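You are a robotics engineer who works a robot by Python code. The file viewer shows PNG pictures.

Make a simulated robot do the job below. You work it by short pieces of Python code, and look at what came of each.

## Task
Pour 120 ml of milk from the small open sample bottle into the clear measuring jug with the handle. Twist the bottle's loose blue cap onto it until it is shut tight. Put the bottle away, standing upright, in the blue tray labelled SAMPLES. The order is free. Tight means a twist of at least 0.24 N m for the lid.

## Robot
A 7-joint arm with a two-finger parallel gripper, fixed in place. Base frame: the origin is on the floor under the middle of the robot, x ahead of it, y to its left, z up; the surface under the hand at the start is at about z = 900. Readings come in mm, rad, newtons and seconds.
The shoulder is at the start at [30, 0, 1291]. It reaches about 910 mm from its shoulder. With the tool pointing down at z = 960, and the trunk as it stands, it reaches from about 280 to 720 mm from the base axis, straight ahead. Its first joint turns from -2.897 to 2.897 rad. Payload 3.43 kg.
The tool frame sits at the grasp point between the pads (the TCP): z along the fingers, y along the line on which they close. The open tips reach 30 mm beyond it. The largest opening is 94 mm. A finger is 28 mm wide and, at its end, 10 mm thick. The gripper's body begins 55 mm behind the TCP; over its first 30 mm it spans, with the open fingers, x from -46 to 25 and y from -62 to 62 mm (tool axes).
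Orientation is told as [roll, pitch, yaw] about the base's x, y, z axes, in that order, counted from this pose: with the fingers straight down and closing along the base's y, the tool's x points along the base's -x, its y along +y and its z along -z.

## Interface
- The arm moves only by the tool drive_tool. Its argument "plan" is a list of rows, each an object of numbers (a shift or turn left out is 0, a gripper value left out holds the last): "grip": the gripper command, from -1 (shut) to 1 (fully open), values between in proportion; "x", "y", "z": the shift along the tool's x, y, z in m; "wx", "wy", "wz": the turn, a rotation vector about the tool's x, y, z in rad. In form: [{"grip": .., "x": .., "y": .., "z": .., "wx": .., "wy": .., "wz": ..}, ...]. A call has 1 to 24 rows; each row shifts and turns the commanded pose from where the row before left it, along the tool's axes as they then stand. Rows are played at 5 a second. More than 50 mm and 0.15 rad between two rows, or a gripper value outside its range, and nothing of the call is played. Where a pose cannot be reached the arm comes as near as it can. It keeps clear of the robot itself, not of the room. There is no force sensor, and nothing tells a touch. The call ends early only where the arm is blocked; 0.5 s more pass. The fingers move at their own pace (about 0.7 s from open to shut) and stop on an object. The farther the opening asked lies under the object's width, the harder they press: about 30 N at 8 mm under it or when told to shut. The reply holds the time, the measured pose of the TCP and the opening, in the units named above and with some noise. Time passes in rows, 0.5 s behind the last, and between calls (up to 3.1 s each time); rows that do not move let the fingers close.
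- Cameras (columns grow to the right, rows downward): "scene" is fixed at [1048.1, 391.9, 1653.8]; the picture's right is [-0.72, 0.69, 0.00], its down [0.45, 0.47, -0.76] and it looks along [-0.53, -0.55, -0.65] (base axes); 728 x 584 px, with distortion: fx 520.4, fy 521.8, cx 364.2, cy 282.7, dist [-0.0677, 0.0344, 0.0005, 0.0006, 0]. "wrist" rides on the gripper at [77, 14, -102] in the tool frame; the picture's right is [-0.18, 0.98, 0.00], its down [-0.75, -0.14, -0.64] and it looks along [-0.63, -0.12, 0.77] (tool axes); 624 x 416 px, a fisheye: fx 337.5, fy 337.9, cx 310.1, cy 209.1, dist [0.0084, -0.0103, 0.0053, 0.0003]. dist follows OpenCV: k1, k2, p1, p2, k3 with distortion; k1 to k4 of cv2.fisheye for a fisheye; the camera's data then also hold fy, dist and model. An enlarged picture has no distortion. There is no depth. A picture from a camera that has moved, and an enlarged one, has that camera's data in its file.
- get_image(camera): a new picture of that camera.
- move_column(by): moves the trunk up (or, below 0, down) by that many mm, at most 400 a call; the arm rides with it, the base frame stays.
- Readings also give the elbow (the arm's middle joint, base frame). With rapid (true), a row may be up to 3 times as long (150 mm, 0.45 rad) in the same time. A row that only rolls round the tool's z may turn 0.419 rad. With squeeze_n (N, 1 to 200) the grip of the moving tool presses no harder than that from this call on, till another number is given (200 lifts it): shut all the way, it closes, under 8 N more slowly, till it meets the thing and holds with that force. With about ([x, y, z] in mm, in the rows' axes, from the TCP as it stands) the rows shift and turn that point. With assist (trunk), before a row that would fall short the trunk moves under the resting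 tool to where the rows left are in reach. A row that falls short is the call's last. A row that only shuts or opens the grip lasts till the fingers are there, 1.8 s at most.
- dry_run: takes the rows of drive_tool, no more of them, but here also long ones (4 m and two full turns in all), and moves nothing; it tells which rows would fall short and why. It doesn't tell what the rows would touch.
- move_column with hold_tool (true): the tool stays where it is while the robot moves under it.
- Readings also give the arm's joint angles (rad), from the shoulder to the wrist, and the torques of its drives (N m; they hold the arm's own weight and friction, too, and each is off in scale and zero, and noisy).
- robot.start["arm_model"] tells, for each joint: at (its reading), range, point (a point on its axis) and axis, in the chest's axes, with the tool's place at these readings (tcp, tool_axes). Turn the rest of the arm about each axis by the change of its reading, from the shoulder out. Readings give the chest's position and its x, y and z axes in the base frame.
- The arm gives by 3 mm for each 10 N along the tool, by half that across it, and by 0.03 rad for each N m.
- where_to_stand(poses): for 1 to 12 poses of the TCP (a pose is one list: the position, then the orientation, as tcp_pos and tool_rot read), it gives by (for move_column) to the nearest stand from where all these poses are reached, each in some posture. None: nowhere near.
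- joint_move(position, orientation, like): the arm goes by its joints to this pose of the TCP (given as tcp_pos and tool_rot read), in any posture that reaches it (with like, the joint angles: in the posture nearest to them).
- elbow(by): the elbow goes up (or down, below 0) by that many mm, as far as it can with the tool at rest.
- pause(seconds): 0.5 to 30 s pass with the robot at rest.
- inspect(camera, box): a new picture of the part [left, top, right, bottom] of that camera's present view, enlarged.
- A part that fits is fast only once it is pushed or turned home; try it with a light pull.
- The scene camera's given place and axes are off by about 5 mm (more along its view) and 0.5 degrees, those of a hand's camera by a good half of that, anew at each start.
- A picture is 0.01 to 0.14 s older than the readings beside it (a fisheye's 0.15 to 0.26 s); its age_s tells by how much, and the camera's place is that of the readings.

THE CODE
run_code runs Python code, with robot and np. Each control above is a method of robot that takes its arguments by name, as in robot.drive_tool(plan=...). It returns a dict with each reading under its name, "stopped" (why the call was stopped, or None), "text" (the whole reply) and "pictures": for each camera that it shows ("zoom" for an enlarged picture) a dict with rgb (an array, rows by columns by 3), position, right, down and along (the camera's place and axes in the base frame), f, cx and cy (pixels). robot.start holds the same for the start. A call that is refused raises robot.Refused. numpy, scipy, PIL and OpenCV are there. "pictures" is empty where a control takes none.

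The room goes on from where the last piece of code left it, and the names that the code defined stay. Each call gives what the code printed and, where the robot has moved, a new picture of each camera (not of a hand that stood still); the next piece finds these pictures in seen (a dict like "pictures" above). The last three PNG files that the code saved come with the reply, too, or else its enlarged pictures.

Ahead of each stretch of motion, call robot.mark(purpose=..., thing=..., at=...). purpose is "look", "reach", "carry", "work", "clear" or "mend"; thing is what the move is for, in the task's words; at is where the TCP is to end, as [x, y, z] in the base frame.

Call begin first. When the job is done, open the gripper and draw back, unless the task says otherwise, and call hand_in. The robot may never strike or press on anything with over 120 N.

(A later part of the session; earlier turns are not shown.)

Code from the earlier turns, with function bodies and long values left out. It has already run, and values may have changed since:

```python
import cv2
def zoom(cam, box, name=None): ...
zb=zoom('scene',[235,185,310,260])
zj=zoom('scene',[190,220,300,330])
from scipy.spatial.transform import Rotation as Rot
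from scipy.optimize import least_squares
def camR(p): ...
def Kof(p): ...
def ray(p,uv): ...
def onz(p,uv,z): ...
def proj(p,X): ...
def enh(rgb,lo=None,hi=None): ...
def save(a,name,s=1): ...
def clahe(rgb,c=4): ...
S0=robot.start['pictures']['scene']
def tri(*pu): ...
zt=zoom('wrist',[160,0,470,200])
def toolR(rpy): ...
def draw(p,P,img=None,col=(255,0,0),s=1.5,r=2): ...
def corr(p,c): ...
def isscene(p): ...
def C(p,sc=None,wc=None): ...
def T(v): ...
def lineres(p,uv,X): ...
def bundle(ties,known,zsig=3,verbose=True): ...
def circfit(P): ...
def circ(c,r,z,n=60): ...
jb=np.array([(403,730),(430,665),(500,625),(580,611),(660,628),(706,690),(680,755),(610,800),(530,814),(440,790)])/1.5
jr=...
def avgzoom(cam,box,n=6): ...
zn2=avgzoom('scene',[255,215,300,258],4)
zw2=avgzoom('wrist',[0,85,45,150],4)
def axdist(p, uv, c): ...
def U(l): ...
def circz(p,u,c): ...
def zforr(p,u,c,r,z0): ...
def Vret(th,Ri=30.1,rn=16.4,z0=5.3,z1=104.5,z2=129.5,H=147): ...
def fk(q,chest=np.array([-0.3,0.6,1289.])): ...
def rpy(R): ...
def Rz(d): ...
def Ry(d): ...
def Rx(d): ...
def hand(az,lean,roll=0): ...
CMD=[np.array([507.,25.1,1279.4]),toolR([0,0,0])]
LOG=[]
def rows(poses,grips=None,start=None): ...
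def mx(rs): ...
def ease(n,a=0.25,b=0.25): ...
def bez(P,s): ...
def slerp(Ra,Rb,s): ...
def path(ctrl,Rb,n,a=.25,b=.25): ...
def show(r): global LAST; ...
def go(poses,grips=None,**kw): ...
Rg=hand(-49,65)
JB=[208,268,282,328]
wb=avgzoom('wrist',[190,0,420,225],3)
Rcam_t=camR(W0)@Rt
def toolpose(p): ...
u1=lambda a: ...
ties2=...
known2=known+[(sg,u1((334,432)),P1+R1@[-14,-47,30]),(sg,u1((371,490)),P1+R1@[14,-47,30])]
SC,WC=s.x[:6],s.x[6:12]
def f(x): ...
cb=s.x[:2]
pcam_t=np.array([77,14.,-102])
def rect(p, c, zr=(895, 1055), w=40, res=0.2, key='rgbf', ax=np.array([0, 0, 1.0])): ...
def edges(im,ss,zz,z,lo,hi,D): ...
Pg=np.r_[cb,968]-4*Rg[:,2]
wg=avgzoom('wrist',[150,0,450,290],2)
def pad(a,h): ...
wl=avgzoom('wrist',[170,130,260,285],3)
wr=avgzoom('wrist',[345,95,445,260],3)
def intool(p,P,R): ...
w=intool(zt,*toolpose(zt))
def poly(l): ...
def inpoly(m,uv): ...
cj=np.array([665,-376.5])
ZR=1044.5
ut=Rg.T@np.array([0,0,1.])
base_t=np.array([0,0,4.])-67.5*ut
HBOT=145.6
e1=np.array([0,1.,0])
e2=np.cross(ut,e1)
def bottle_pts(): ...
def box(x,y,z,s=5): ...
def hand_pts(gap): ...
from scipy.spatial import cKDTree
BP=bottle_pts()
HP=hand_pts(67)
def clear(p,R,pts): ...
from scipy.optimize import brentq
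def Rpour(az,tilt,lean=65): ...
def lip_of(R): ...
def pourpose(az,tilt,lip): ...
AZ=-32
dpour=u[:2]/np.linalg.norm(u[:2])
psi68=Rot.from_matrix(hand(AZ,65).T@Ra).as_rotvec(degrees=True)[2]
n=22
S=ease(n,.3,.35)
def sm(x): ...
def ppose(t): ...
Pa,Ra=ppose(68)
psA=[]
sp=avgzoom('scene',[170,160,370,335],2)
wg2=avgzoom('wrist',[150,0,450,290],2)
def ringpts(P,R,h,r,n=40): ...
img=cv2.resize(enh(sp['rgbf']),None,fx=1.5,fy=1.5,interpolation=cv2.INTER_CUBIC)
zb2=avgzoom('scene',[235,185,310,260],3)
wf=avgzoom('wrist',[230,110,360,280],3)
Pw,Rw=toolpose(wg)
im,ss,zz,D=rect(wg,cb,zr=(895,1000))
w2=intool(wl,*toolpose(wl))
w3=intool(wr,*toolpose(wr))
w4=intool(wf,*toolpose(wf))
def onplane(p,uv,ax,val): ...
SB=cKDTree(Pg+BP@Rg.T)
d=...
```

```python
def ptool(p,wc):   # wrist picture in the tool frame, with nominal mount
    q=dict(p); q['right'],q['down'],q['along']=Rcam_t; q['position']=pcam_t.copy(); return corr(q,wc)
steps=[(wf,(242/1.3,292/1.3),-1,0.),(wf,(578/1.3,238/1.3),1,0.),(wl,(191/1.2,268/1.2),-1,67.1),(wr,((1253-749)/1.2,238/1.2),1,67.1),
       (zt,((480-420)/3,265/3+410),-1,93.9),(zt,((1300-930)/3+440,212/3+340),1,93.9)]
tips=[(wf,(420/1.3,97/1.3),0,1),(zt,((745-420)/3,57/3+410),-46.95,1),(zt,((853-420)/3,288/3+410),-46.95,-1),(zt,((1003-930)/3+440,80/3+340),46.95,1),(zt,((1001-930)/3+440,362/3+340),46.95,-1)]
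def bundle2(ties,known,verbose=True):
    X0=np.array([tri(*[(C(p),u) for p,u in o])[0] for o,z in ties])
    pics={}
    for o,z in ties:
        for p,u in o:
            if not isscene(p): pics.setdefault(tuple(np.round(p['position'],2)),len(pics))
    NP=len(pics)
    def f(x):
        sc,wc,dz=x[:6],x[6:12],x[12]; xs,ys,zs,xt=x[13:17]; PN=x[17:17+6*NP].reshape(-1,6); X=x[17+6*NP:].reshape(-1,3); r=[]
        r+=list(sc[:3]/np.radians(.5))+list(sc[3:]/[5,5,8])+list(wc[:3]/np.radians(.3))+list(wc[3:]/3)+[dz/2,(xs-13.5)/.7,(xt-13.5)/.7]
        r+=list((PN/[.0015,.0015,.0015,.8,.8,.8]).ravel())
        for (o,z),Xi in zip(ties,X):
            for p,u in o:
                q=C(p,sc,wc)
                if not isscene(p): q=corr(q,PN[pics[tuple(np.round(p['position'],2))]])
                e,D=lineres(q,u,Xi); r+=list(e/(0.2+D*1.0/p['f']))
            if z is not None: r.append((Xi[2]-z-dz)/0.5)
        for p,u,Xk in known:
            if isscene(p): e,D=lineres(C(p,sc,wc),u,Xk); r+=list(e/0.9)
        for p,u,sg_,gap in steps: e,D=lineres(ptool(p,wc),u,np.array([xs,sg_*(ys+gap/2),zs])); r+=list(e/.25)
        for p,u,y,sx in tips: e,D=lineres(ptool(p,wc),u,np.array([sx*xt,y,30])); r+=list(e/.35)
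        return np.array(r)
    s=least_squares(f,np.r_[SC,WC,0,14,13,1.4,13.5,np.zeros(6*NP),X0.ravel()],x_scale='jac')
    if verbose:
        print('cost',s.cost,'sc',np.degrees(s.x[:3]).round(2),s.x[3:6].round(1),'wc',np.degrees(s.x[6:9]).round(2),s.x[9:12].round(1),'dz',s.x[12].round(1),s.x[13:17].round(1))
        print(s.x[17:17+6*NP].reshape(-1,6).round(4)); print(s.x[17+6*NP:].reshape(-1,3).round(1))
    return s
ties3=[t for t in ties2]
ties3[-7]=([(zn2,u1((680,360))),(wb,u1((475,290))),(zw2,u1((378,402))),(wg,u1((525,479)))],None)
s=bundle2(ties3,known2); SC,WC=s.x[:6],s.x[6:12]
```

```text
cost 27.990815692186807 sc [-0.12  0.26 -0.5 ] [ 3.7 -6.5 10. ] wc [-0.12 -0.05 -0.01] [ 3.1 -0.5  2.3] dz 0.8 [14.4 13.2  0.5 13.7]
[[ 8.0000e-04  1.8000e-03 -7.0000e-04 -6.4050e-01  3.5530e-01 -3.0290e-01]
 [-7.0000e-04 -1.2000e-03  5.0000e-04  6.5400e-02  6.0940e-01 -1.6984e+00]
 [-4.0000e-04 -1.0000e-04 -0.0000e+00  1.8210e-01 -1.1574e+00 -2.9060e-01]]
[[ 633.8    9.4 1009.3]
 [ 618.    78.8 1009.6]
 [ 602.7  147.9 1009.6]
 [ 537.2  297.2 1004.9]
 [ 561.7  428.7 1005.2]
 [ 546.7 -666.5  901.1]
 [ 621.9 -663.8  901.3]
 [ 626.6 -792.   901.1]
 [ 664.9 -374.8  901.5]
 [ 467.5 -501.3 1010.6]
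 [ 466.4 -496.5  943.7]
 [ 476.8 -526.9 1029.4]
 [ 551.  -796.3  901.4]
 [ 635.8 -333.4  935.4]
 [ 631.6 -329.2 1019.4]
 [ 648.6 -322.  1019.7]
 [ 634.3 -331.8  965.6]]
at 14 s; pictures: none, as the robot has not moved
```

```python
lab0=[(416,180),(453,374)]; lab1=[(1141-728,186),(1179-728,379)]
print(onz(C(zb),lab0[0],1010.6),onz(C(zb2),lab1[0],1010.6),onz(C(zb),lab0[1],943.7),onz(C(zb2),lab1[1],943.7))
cb0=np.array([477.2,-526.6])
for p in (zb,zb2):
    im,ss,zz,D=rect(p,cb0)
    print([edges(im,ss,zz,z,29.5,34,D) for z in (920,935)])
    col=im[:,190:211].mean((1,2)); g_=np.gradient(col); print([(round(zz[i],1),round(g_[i],1)) for i in range(1,len(zz)-1) if zz[i]<935 and abs(g_[i])>2 and abs(g_[i])>=max(abs(g_[i-1]),abs(g_[i+1]))])
print('jug ring',circfit(onz(C(zj),jb,901.3)),[circfit(onz(C(zj),jr,z)) for z in (1044,1045,1046)])
cj=np.array([665,-375.])
cb=cb0+[1,1]
LEAN=79; AZG=-42; ZAX=20.
Rg=hand(AZG,LEAN); Pg=np.r_[cb,971]-ZAX*Rg[:,2]; Ppre=Pg-62*Rg[:,2]
ut=Rg.T@np.array([0,0,1.]); base_t=np.array([0,0,ZAX])-70.5*ut; e2=np.cross(ut,e1); BP=bottle_pts(); HP=hand_pts(61); HPo=hand_pts(94)
SB=cKDTree(Pg+BP@Rg.T)
n=18; S=ease(n,.25,.3); psB=[]
Rs=CMD[1].copy(); Ps=CMD[0].copy()
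for i,s_ in enumerate(S):
    t=(i+1)/n
    psB.append((bez([Ps,Ps+[-130,100,50],Ppre-70*Rg[:,2]+[0,30,70],Ppre],s_),slerp(Rs,Rg,sm((t-.05)/.85))))
print(mx(rows(psB)))
def tabclear(W):
    dx=np.maximum(437-W[:,0],0); dz=np.maximum(W[:,2]-901,0); return round(np.hypot(dx,dz).min(),1)
for p,R in psB+[(Pg,Rg)]:
    W=p+HPo@R.T; print(p.round(),'bottle',SB.query(W)[0].min().round(1),'jug',clear(p,R,HPo),'table',tabclear(W))
print(robot.dry_run(plan=rows(psB+[(Pg,Rg)]))['text'])
def Rpour(az,tilt):
    f=lambda ps:np.degrees(np.arccos(np.clip((hand(az,LEAN,ps)@ut)[2],-1,1)))-tilt
    return hand(az,LEAN,brentq(f,-150,-1) )
for az in (-30,-22,-15,-8):
    R=Rpour(az,80); u=R@ut; d=u[:2]/np.linalg.norm(u[:2])
    for dz in (42,52):
        lip=np.r_[cj-22*d,ZR+dz]
        print(az,round(np.degrees(np.arctan2(d[1],d[0]))),dz,[(t,float(clear(*pourpose(az,t,lip),BP)),float(clear(*pourpose(az,t,lip),HP))) for t in (68,75,87)],pourpose(az,80,lip)[0].round())
```

```text
[[ 467.61473862 -501.85510817 1010.6       ]] [[ 470.29624317 -499.75405799 1010.6       ]] [[ 468.21577711 -494.72776354  943.7       ]] [[ 470.31259573 -492.97647723  943.7       ]]
[[(29.8, -2.7), (30.4, 1.7), (31.0, -3.1), (31.6, 3.8)], [(29.8, -2.5), (30.4, 1.5), (31.0, -2.1), (31.6, 3.9)]]
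[(np.float64(932.8), np.float32(-6.9)), (np.float64(931.0), np.float32(7.6)), (np.float64(922.2), np.float32(-6.8))]
[[(29.6, -2.5), (30.2, 3.6)], [(29.8, -0.8), (30.2, 2.2)]]
[(np.float64(920.2), np.float32(-17.0)), (np.float64(918.8), np.float32(6.7))]
jug ring (array([ 664.7, -376. ]), np.float64(40.27), np.float64(0.49)) [(array([ 663.2, -377.3]), np.float64(59.45), np.float64(0.46)), (array([ 663.8, -376.1]), np.float64(59.35), np.float64(0.46)), (array([ 664.5, -374.8]), np.float64(59.25), np.float64(0.46))]
(np.float64(31.7), np.float64(0.138))
[ 637. -470. 1090.] bottle 35.7 jug 5.2 table 123.1
[ 627. -463. 1093.] bottle 39.0 jug 3.2 table 126.5
[ 610. -452. 1098.] bottle 48.0 jug 2.1 table 131.5
[ 587. -439. 1103.] bottle 66.6 jug 1.9 table 136.6
[ 558. -425. 1105.] bottle 89.5 jug 13.8 table 140.4
[ 530. -415. 1105.] bottle 103.4 jug 38.4 table 141.8
[ 503. -409. 1101.] bottle 87.7 jug 60.5 table 141.0
[ 478. -406. 1095.] bottle 75.1 jug 78.0 table 138.5
[ 457. -407. 1085.] bottle 65.9 jug 91.1 table 134.2
[ 438. -410. 1074.] bottle 61.6 jug 100.2 table 128.3
[ 424. -416. 1061.] bottle 63.2 jug 106.2 table 120.7
[ 413. -425. 1045.] bottle 63.6 jug 109.5 table 111.3
[ 408. -437. 1029.] bottle 57.7 jug 110.1 table 100.1
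[ 408. -448. 1014.] bottle 51.6 jug 108.2 table 89.6
[ 411. -458. 1002.] bottle 45.4 jug 105.2 table 80.6
[ 414. -465.  994.] bottle 40.4 jug 102.3 table 73.2
[ 417. -470.  988.] bottle 36.8 jug 100.3 table 68.0
[ 418. -472.  987.] bottle 35.8 jug 99.6 table 66.2
[ 464. -512.  975.] bottle 14.0 jug 78.5 table 30.5
every row is in reach
-30 69 42 [(68, 9.9, 0.5), (75, 15.8, 5.7), (87, 26.1, 22.1)] [ 613. -458. 1094.]
-30 69 52 [(68, 18.9, 5.5), (75, 25.5, 15.1), (87, 36.0, 30.9)] [ 613. -458. 1104.]
-22 77 42 [(68, 9.9, 1.9), (75, 15.8, 9.3), (87, 26.1, 24.0)] [ 625. -464. 1094.]
-22 77 52 [(68, 18.9, 8.3), (75, 25.5, 16.9), (87, 36.0, 30.8)] [ 625. -464. 1104.]
-15 84 42 [(68, 9.9, 3.0), (75, 15.8, 12.3), (87, 26.1, 24.0)] [ 636. -468. 1094.]
-15 84 52 [(68, 18.9, 8.6), (75, 25.5, 16.8), (87, 36.0, 30.8)] [ 636. -468. 1104.]
-8 91 42 [(68, 10.0, 7.1), (75, 15.9, 12.2), (87, 26.2, 24.0)] [ 648. -471. 1094.]
-8 91 52 [(68, 18.9, 8.7), (75, 25.6, 16.7), (87, 36.1, 30.8)] [ 648. -471. 1104.]
at 14 s; pictures: scene, wrist
```

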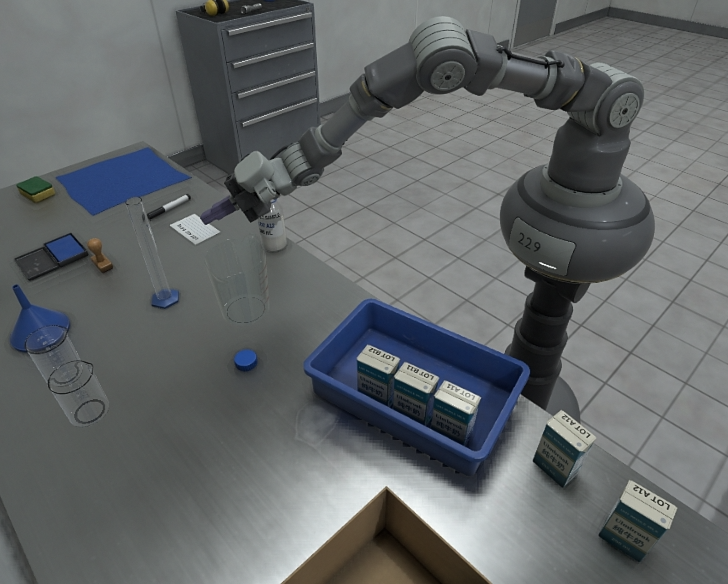

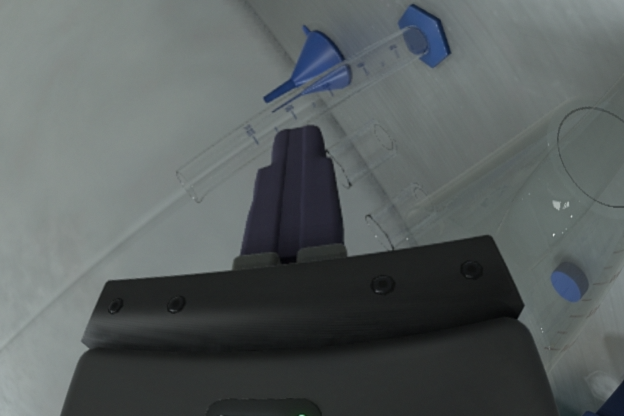

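```python
cj=np.array([664.6,-375.5]); cb=np.array([479.2,-524.8])
Pg=np.r_[cb,971]-ZAX*Rg[:,2]; Ppre=Pg-62*Rg[:,2]
psB=[]
for i,s_ in enumerate(S):
    t=(i+1)/n
    psB.append((bez([Ps,Ps+[-130,85,70],Ppre-70*Rg[:,2]+[0,30,70],Ppre],s_),slerp(Rs,Rg,sm((t-.05)/.85))))
HPc=hand_pts(6)
print(mx(rows(psB)),[float(clear(p,R,HPc)) for p,R in psB[:7]])
robot.mark(purpose='mend',thing='sample bottle',at=Pg.round(0).tolist())
r=go(psB,[None]*7+[1]*(n-7))
wb=avgzoom('wrist',[170,0,440,260],3)
im,ss,zz,D=rect(wb,cb); save(enh(im,50,170),'a.png',1.2)
for z in (925,935,945,960,970,985): print(z,edges(im,ss,zz,z,-36,-27,D),edges(im,ss,zz,z,27,36,D))
print(toolpose(wb)[0]-CMD[0])
```

```text
(np.float64(31.3), np.float64(0.138)) [32.6, 38.2, 43.0, 46.7, 48.8, 57.1, 71.3]
t 17.8 stopped None tcp [ 418.4 -471.7  986.8] err [-1.  -0.8  0.2] roterr [-0.0022  0.003  -0.0016] gap 94.0
  q [0.895, 1.278, -0.063, 1.817, -0.192, -1.342, 0.066] tau [0.31, -22.07, -0.67, -4.82, 0.13, -1.59, -0.08] elbow [254.1, -278.1, 1359.3] chest z 1290.5
925 [(-34.8, -6.7), (-33.3, 1.0), (-32.7, -2.6), (-32.1, 9.4), (-31.6, -4.1), (-30.6, 15.3), (-30.0, -3.9), (-29.6, 3.0), (-27.9, -7.9)] [(28.3, 5.3), (28.9, -11.6), (29.8, 2.0), (30.4, -1.3), (30.8, 1.0), (33.5, -7.4), (34.8, -2.2)]
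935 [(-32.3, 12.7), (-31.6, -5.1), (-30.6, 20.5), (-30.0, -4.0), (-29.6, 2.1), (-28.5, -7.5)] [(28.3, 2.0), (28.9, -7.5), (29.8, 1.6), (30.8, 1.6)]
945 [(-32.7, 5.0), (-32.1, -2.4), (-30.6, 2.1), (-29.5, -7.4)] [(28.3, 1.8), (28.9, -7.6), (29.8, 1.6), (30.6, 1.8)]
960 [(-32.7, 5.4), (-32.1, -2.1), (-30.8, -0.7)] [(27.3, 0.8), (28.1, 1.5), (28.9, -7.1), (29.6, 1.5), (30.6, 1.9)]
970 [(-32.9, 3.8), (-32.1, -2.1)] [(27.3, 0.9), (28.1, 1.6), (28.9, -6.5), (29.6, 1.4), (30.6, 1.9)]
985 [(-32.9, 4.2), (-32.3, -12.0), (-31.6, 10.3), (-31.0, -1.2)] [(28.7, -1.0), (29.6, 1.3), (30.4, 1.7)]
[ 0.55133378  0.06077556 -1.20524029]
at 18 s; pictures: scene, wrist, a.png
```

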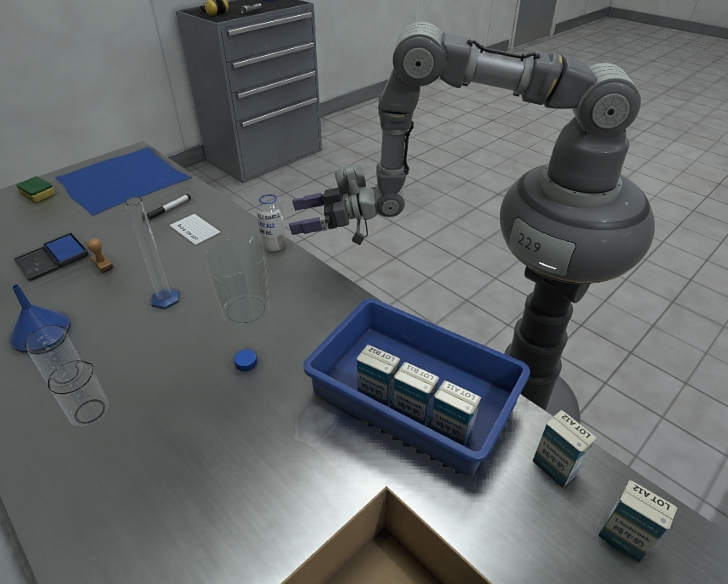

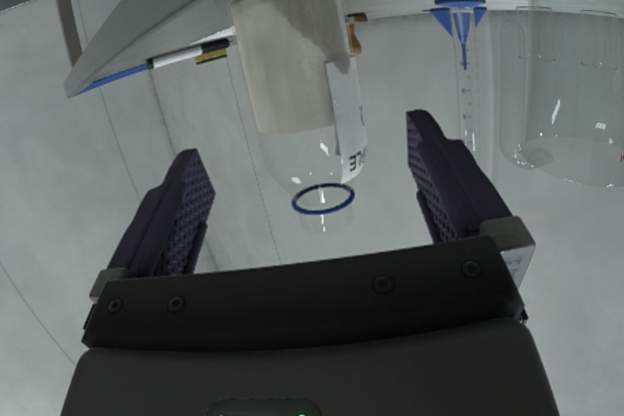

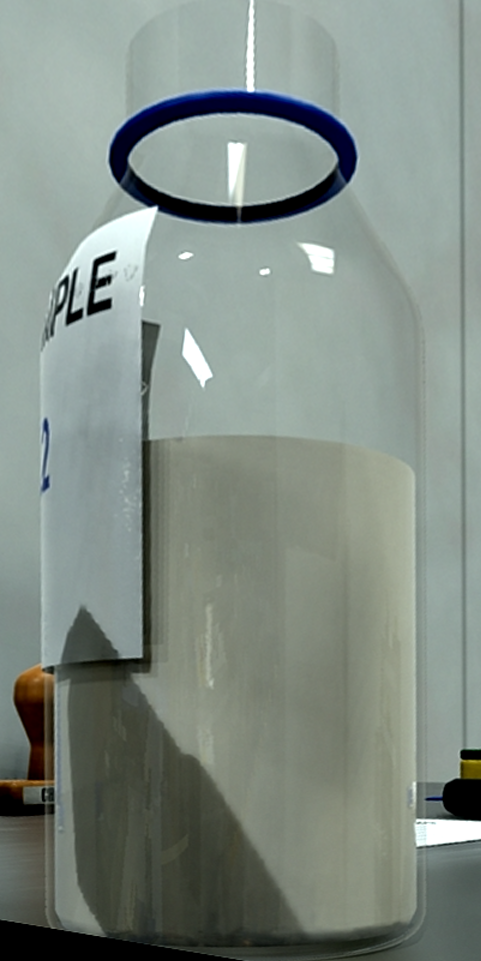

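```python
cb=cb+0.8*np.array([.74,.67])+0.5*np.array([.67,-.74])
Pg=np.r_[cb,971]-ZAX*Rg[:,2]
robot.mark(purpose='reach',thing='sample bottle',at=Pg.round(0).tolist())
ps=path([Pg],Rg,5,.3,.5); ps+=[ps[-1]]
r=go(ps,[None]*5+[-1])
wg=avgzoom('wrist',[150,0,450,290],2); save(enh(wg['rgbf']),'a.png',1.5)
sg3=avgzoom('scene',[240,150,360,260],2); save(enh(sg3['rgbf']),'b.png',1.5)
```

```text
t 20.4 stopped None tcp [ 465.5 -511.2  974.1] err [-0.   0.3 -0.7] roterr [-0.0009  0.0045 -0.0016] gap 63.2
  q [0.88, 1.349, -0.054, 1.574, -0.178, -1.171, 0.087] tau [0.76, -25.73, -0.99, -6.76, 0.13, -1.9, -0.03] elbow [258.5, -277.5, 1332.6] chest z 1290.5
at 20 s; pictures: scene, wrist, a.png, b.png
```

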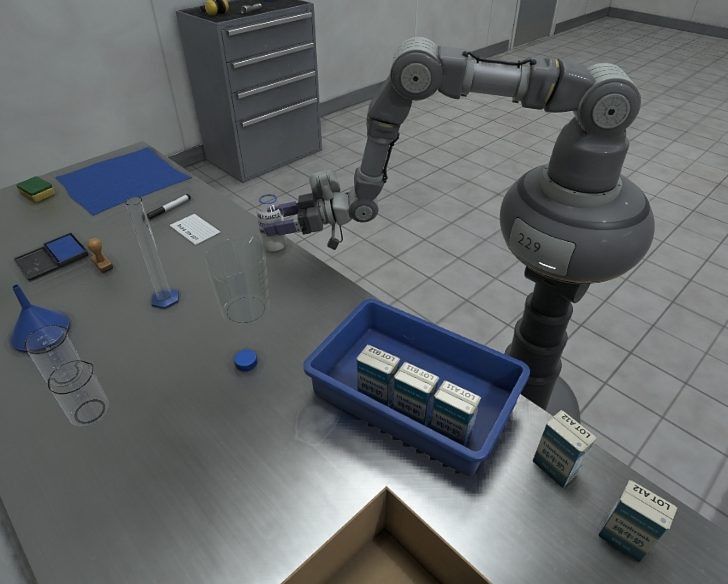

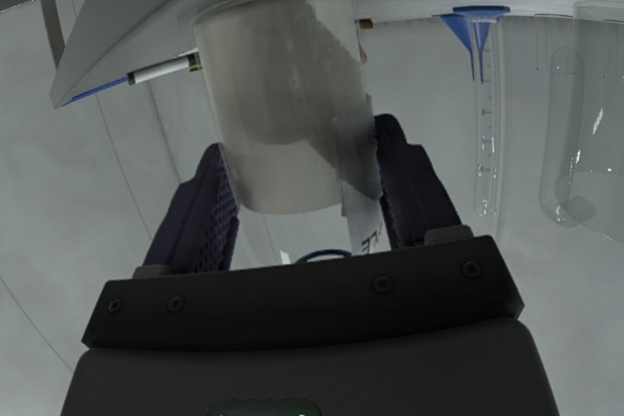

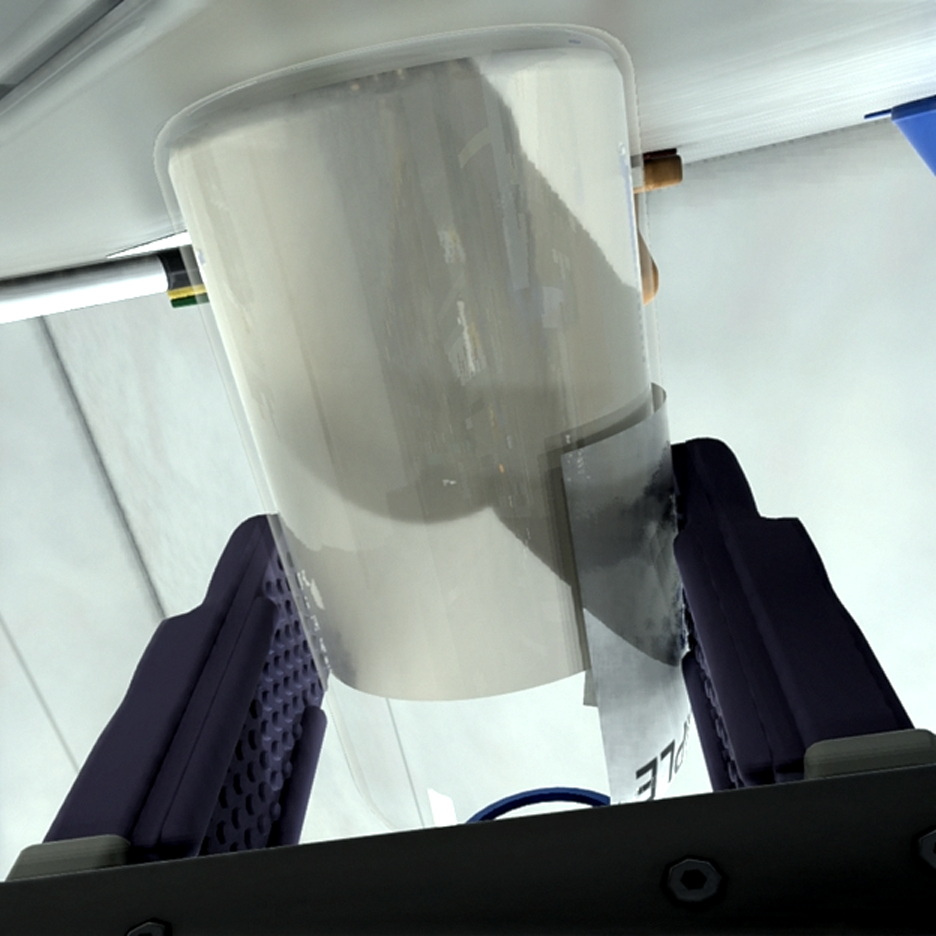

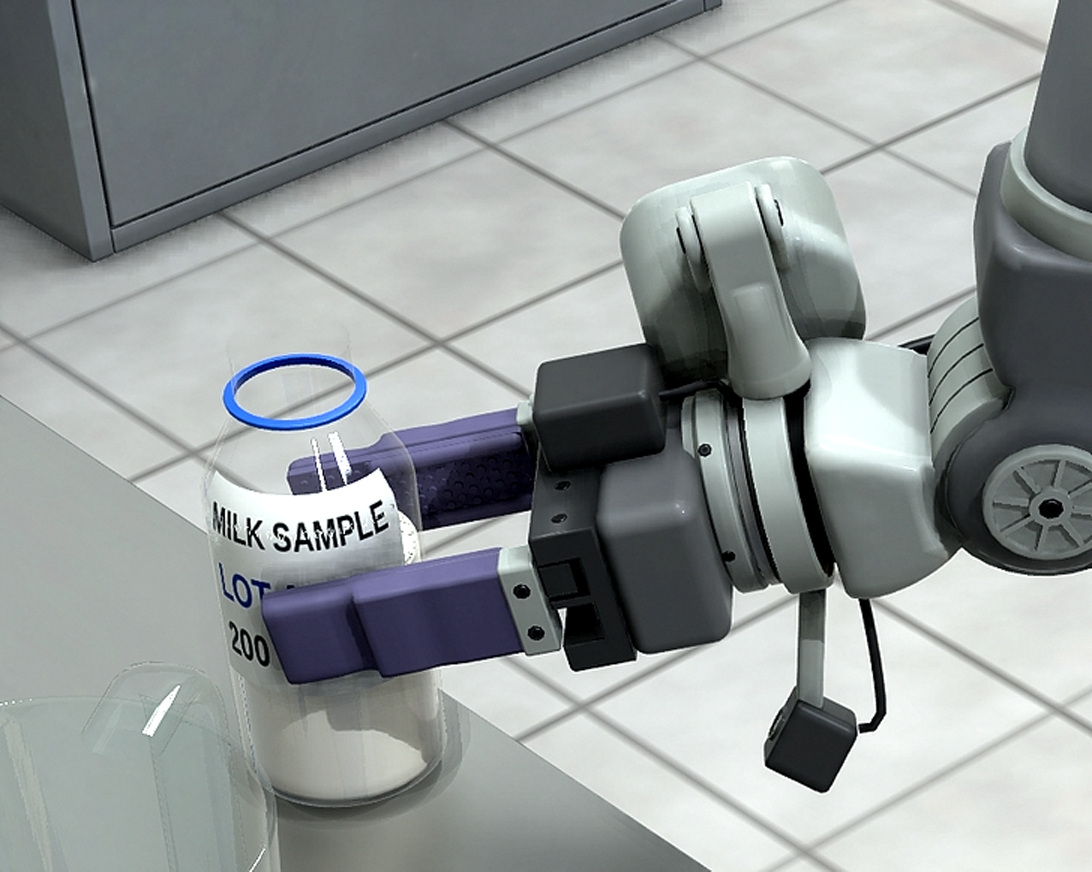

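```python
robot.mark(purpose='carry',thing='sample bottle',at=(Pg+[0,0,15]).round(0).tolist())
r=go(path([Pg+[0,0,15]],Rg,3,.4,.4))
wg2=avgzoom('wrist',[150,0,450,290],2); sg4=avgzoom('scene',[240,150,360,260],2)
save(np.hstack([enh(wg['rgbf']),enh(wg2['rgbf'])]),'a.png'); save(np.hstack([enh(sg3['rgbf']),enh(sg4['rgbf'])]),'b.png')
```

```text
t 21.4 stopped None tcp [ 465.7 -511.5  989.3] err [ 0.2 -0.  -0.5] roterr [-0.0015  0.0038 -0.0006] gap 63.2
  q [0.878, 1.309, -0.056, 1.607, -0.18, -1.166, 0.091] tau [0.68, -26.25, -1.06, -6.36, 0.08, -2.1, 0.0] elbow [256.7, -277.7, 1347.8] chest z 1290.5
at 21 s; pictures: scene, wrist, a.png, b.png
```

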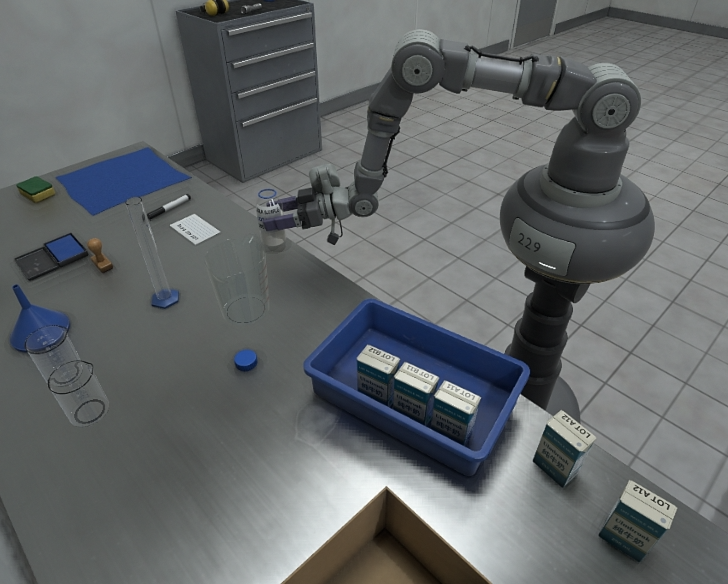

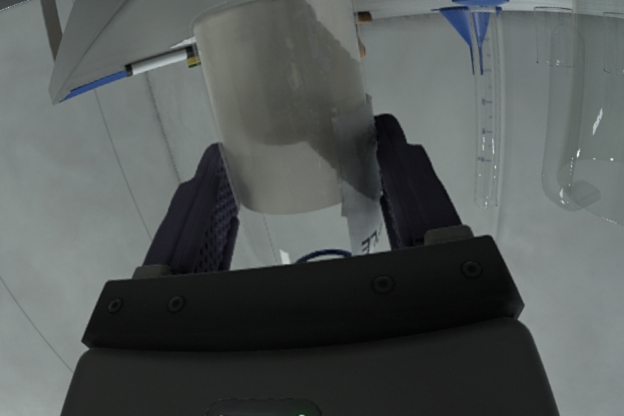

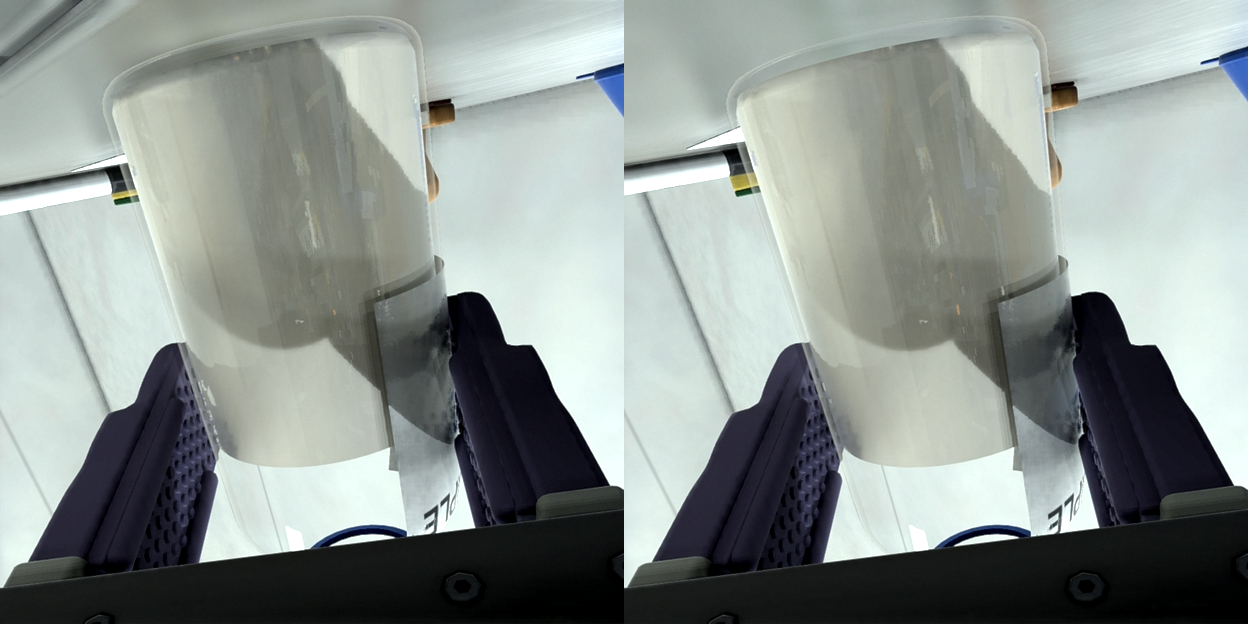

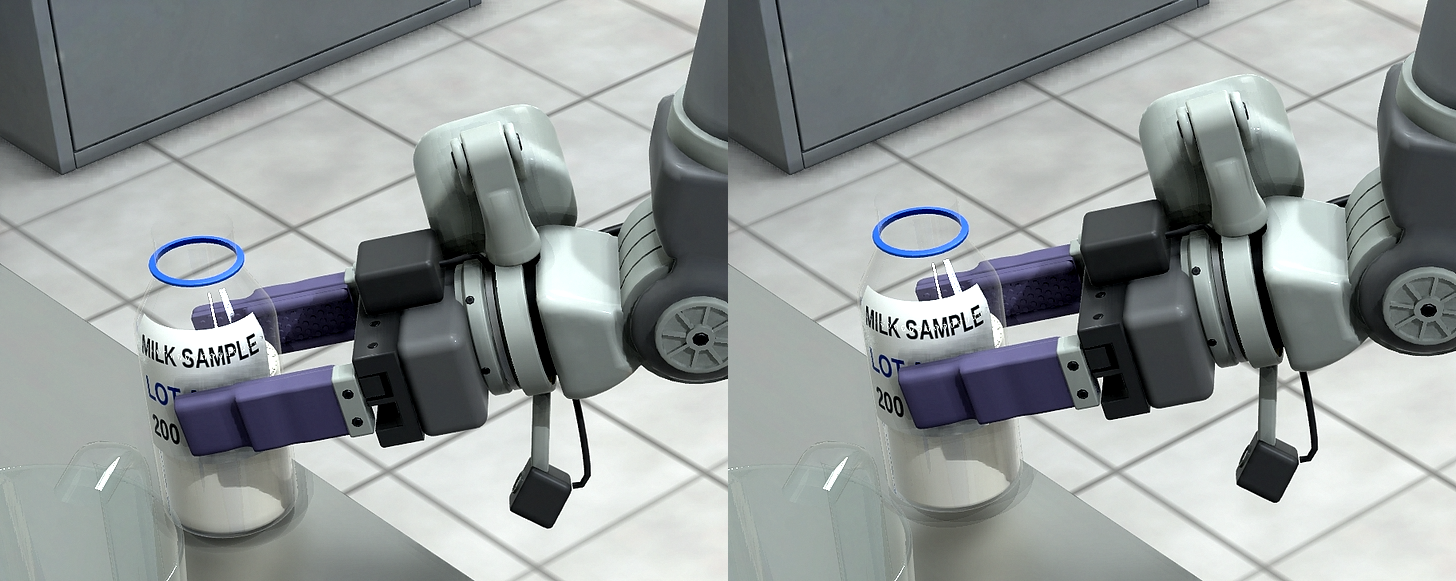

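```python
base_t=np.array([0,0,ZAX])-70.2*ut; BP=bottle_pts(); HP=hand_pts(63)
AZ=-16
u=Rpour(AZ,81)@ut; dpour=u[:2]/np.linalg.norm(u[:2])
def ppose(t): return pourpose(AZ,t,np.r_[cj-21*dpour,ZR+np.interp(t,[60,68,75,87],[70,57,45,33])])
Pa,Ra=ppose(68); psi68=Rot.from_matrix(hand(AZ,LEAN).T@Ra).as_rotvec(degrees=True)[2]
n=21; S=ease(n,.3,.35); Ps=CMD[0].copy(); psA=[]
for i,s_ in enumerate(S):
    t=(i+1)/n
    psA.append((bez([Ps,Ps+[0,0,90],Pa+[-55,-55,25],Pa],s_),hand(AZG+(AZ-AZG)*sm((t-.05)/.85),LEAN,psi68*sm((t-.2)/.8))))
print(mx(rows(psA)),Pa,psi68)
cl=[(float(clear(p,R,BP)),float(clear(p,R,HP)),float(tabclear(p+HP@R.T))) for p,R in psA]; print(cl)
print([(t,float(clear(*ppose(t),BP)),float(clear(*ppose(t),HP))) for t in (68,72,75,80,87,89)])
dr=robot.dry_run(plan=rows(psA+[ppose(80),ppose(89)]))['text']; print(dr)
if np.min(cl)>10 and dr.startswith('every row'):
    robot.mark(purpose='carry',thing='sample bottle to the measuring jug',at=Pa.round(0).tolist())
    r=go(psA)
    sp=avgzoom('scene',[170,160,370,335],2); wg3=avgzoom('wrist',[150,0,450,290],2)
    img=cv2.resize(enh(sp['rgbf']),None,fx=1.5,fy=1.5,interpolation=cv2.INTER_CUBIC)
    draw(C(sp),np.vstack([ringpts(*CMD,128.8,21.3),ringpts(*CMD,HBOT,17.6),ringpts(*CMD,0,30),circ(cj,59.6,ZR)]),img,r=1); save(img,'a.png')
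    save(np.hstack([enh(wg2['rgbf']),enh(wg3['rgbf'])]),'b.png')
```

```text
(np.float64(16.6), np.float64(0.12)) [ 632.1411326  -466.40263844 1092.83296829] -69.45292084041309
[(103.1, 91.6, 30.9), (102.9, 91.5, 31.9), (102.2, 90.7, 34.8), (100.5, 89.0, 40.0), (97.2, 85.7, 47.5), (91.9, 80.4, 56.9), (85.1, 73.9, 66.5), (78.0, 67.1, 75.3), (71.2, 60.3, 83.3), (64.9, 54.3, 90.8), (59.3, 48.6, 98.2), (55.3, 41.6, 105.7), (52.5, 36.2, 112.7), (51.0, 32.0, 119.1), (50.7, 28.0, 124.6), (44.0, 24.3, 129.5), (36.8, 21.1, 133.8), (31.0, 18.4, 137.5), (26.8, 14.9, 140.4), (24.2, 12.4, 142.4), (23.4, 11.5, 143.1)]
[(68, 23.4, 11.5), (72, 20.8, 11.3), (75, 18.6, 12.4), (80, 18.3, 15.8), (87, 17.3, 16.9), (89, 18.9, 19.2)]
every row is in reach
t 26.1 stopped None tcp [ 633.7 -466.6 1093.3] err [ 1.6 -0.2  0.5] roterr [ 0.0028  0.0041 -0.0014] gap 63.2
  q [0.543, 1.255, -0.412, 1.314, -0.527, -1.002, -0.564] tau [0.3, -28.58, -4.0, -8.56, 1.0, -1.66, 0.01] elbow [328.6, -196.5, 1368.7] chest z 1290.5
at 26 s; pictures: scene, wrist, a.png, b.png
```

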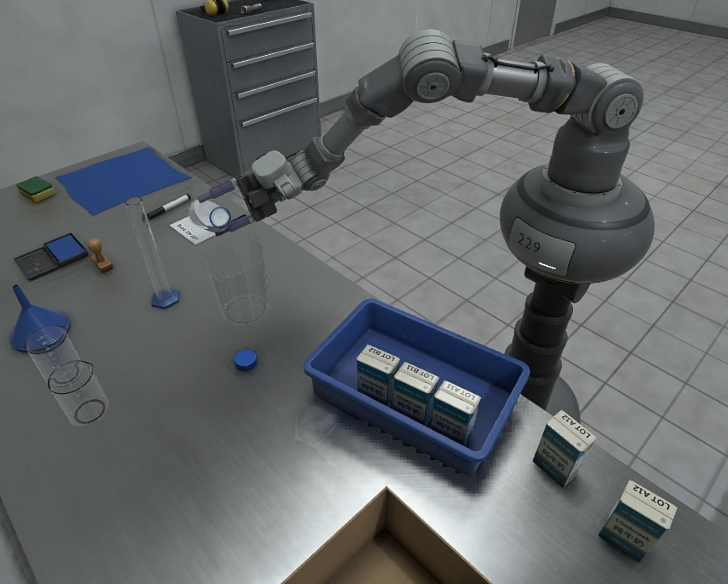

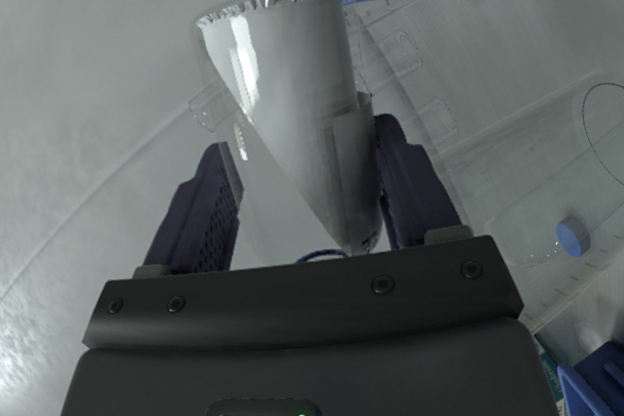

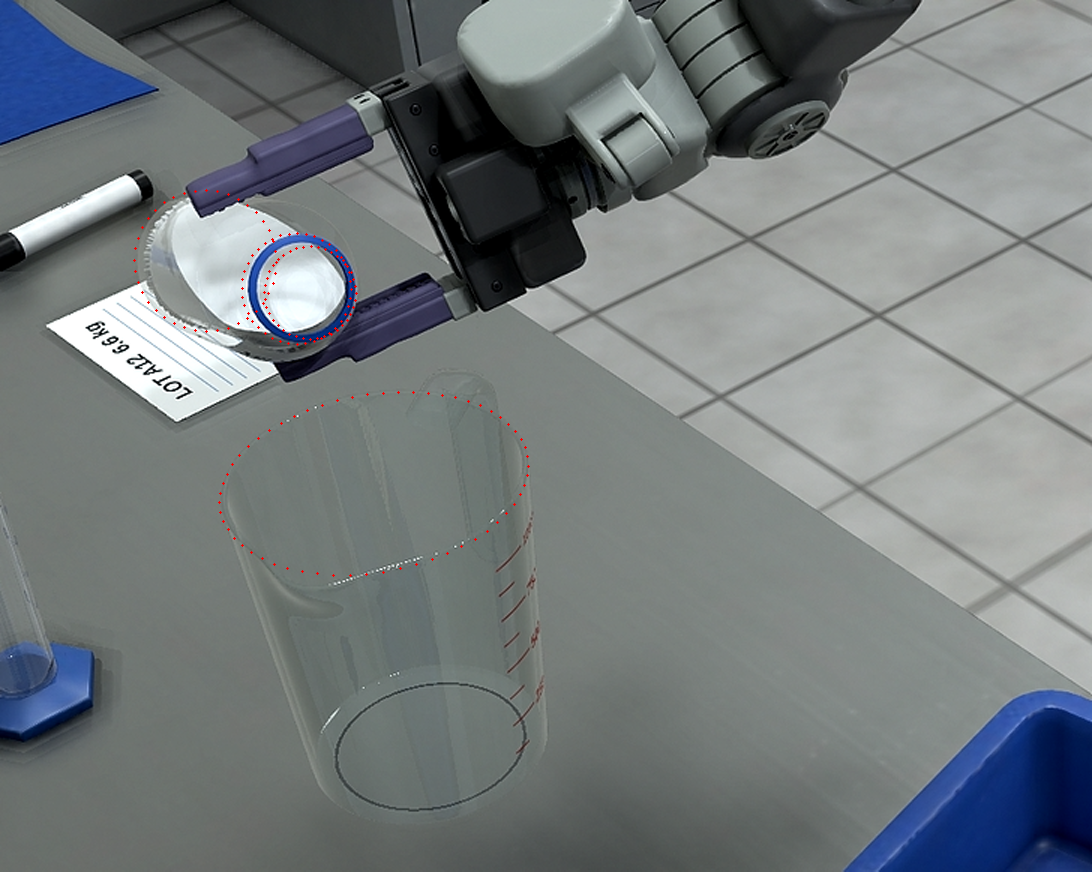

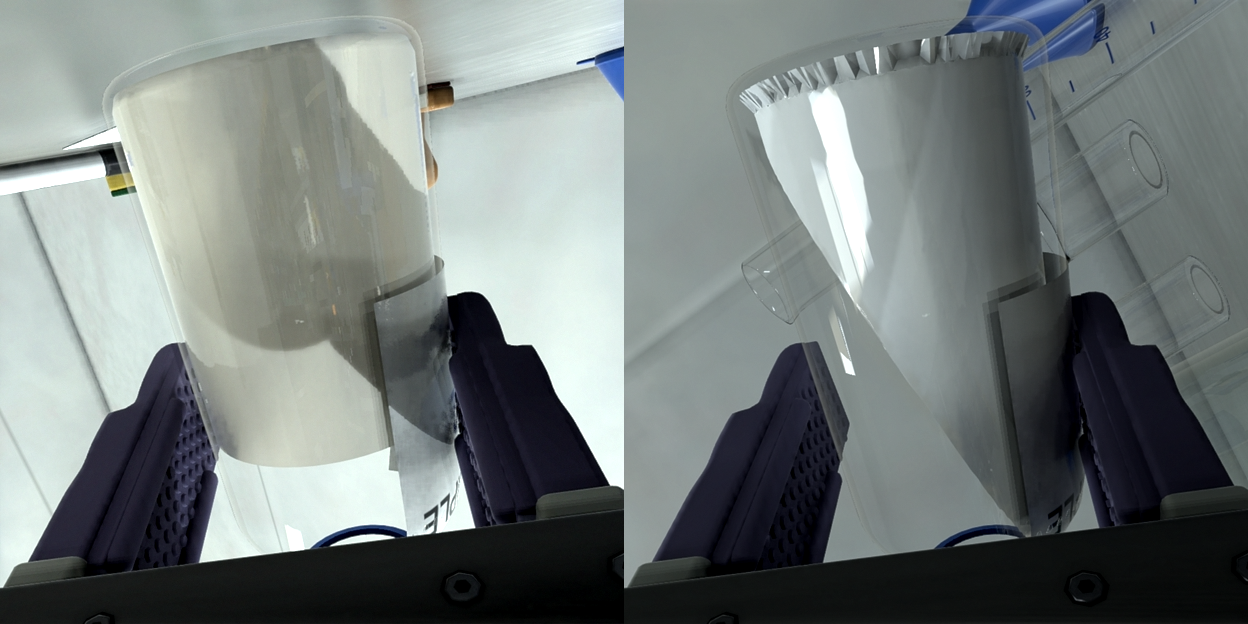

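```python
Vr=lambda t:Vret(t,30.0,16.2,2.7,99,127,145.6)
print([(t,round(203-Vr(t))) for t in (73,74,75,76,78,80,82,83,84,85,86,87,88)])
tilts=[68.8,70.3,71.8,73.1,74.2,75.1,75.9,76.6,77.3,78,78.6,79.2,79.8,80.4,81,81.6,82.1,82.5,82.8,83,83,83,83,83]
robot.mark(purpose='work',thing='pour milk into the measuring jug',at=ppose(83)[0].round(0).tolist())
r=go([ppose(t) for t in tilts])
sp=avgzoom('scene',[170,160,370,335],1); save(enh(sp['rgbf']),'a.png',1.5)
jug1=avgzoom('scene',JB,2); save(enh(jug1['rgbf']),'b.png',1.5)
```

```text
[(73, -19), (74, -9), (75, 1), (76, 11), (78, 31), (80, 52), (82, 73), (83, 83), (84, 94), (85, 104), (86, 113), (87, 123), (88, 133)]
t 31.4 stopped None tcp [ 635.6 -468.5 1091.2] err [ 0.4 -1.1 -1.8] roterr [ 0.0005 -0.0011 -0.0006] gap 63.2
  q [0.496, 1.285, -0.494, 1.299, -0.489, -1.025, -0.778] tau [0.94, -27.17, -4.37, -8.64, 1.02, -1.56, 0.05] elbow [334.6, -187.2, 1361.2] chest z 1290.5
at 32 s; pictures: scene, wrist, a.png, b.png
```

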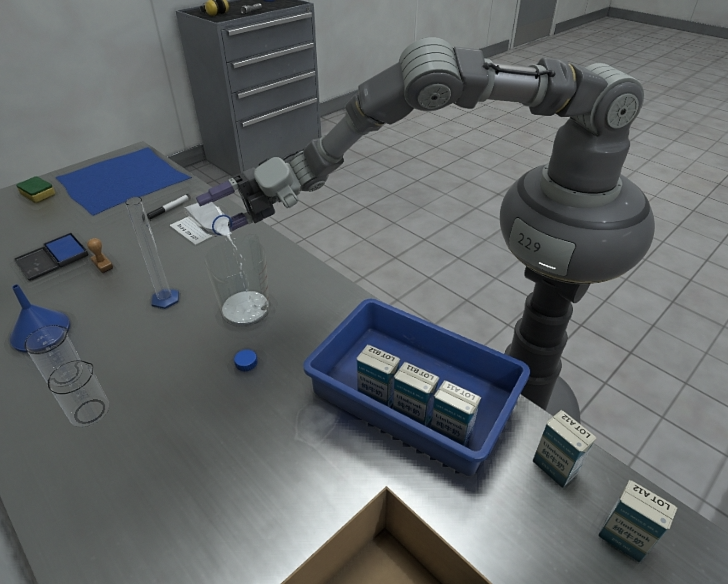

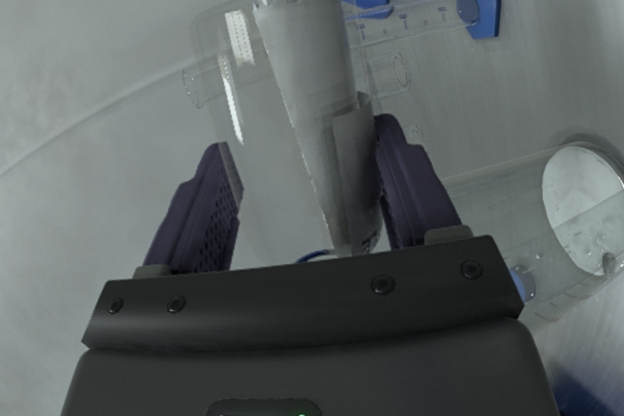

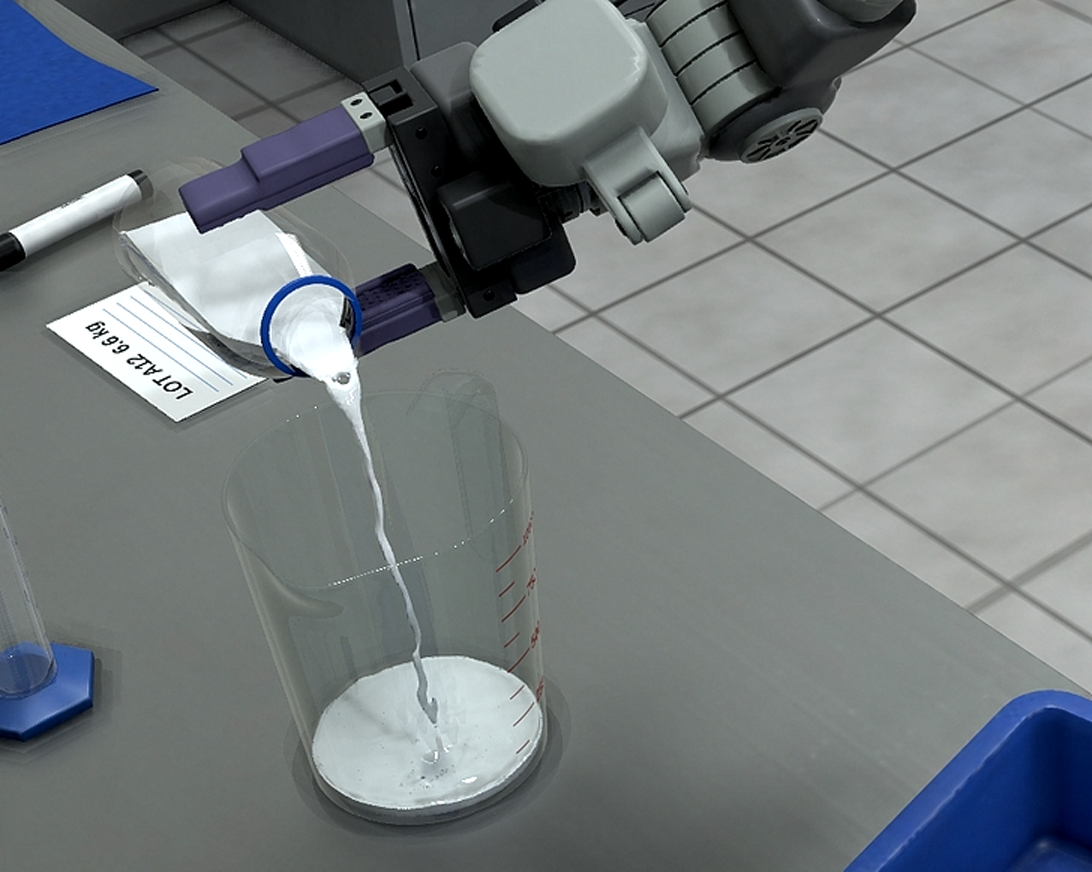

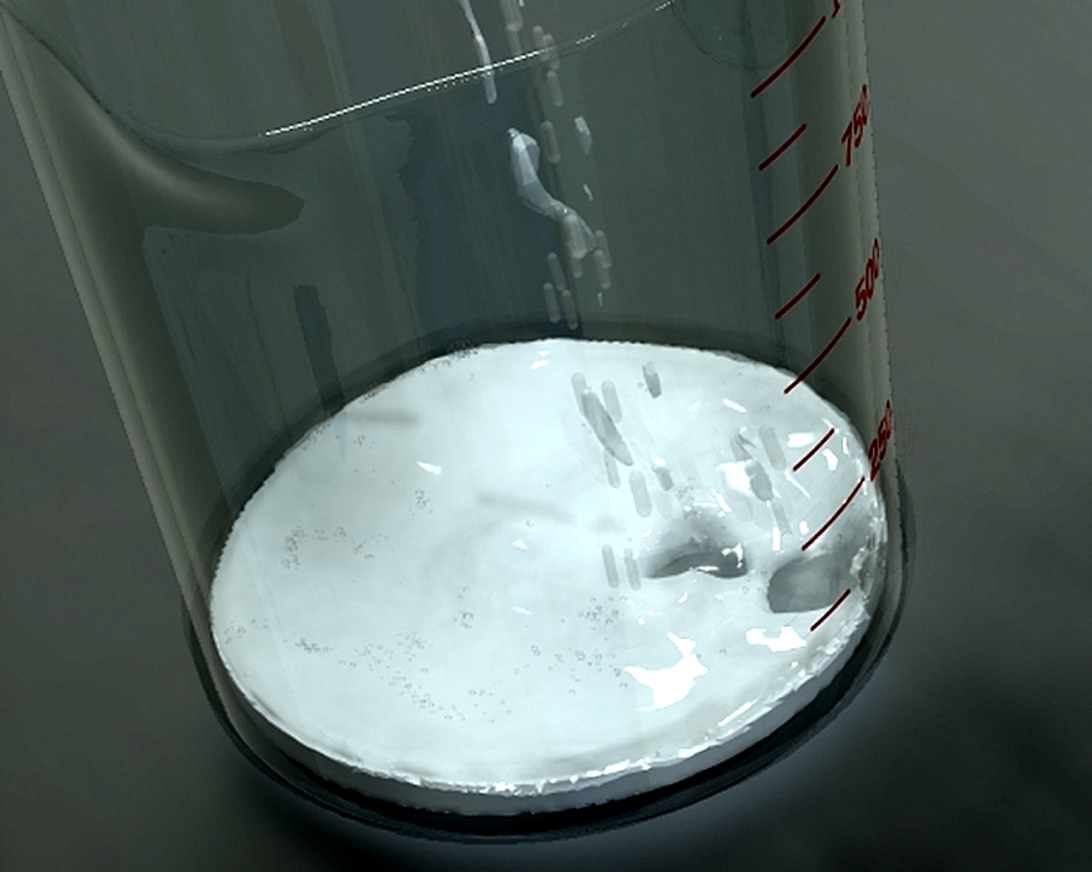

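```python
r=robot.pause(seconds=1.0); show(r)
sp=avgzoom('scene',[170,160,370,335],1); save(enh(sp['rgbf']),'a.png',1.5)
jug1=avgzoom('scene',JB,1); save(enh(jug1['rgbf']),'b.png',1.5)
wj1=avgzoom('wrist',[520,120,624,310],1); save(enh(wj1['rgbf']),'c.png',1.5)
```

```text
t 36.4 stopped None tcp [ 635.5 -468.6 1091.2] err [ 0.3 -1.2 -1.8] roterr [-0.0001 -0.003  -0.0008] gap 63.2
  q [0.496, 1.285, -0.494, 1.299, -0.487, -1.025, -0.778] tau [0.79, -27.77, -4.46, -8.29, 0.96, -1.57, 0.06] elbow [334.6, -187.2, 1361.2] chest z 1290.5
at 38 s; pictures: scene, wrist, a.png, b.png, c.png
```

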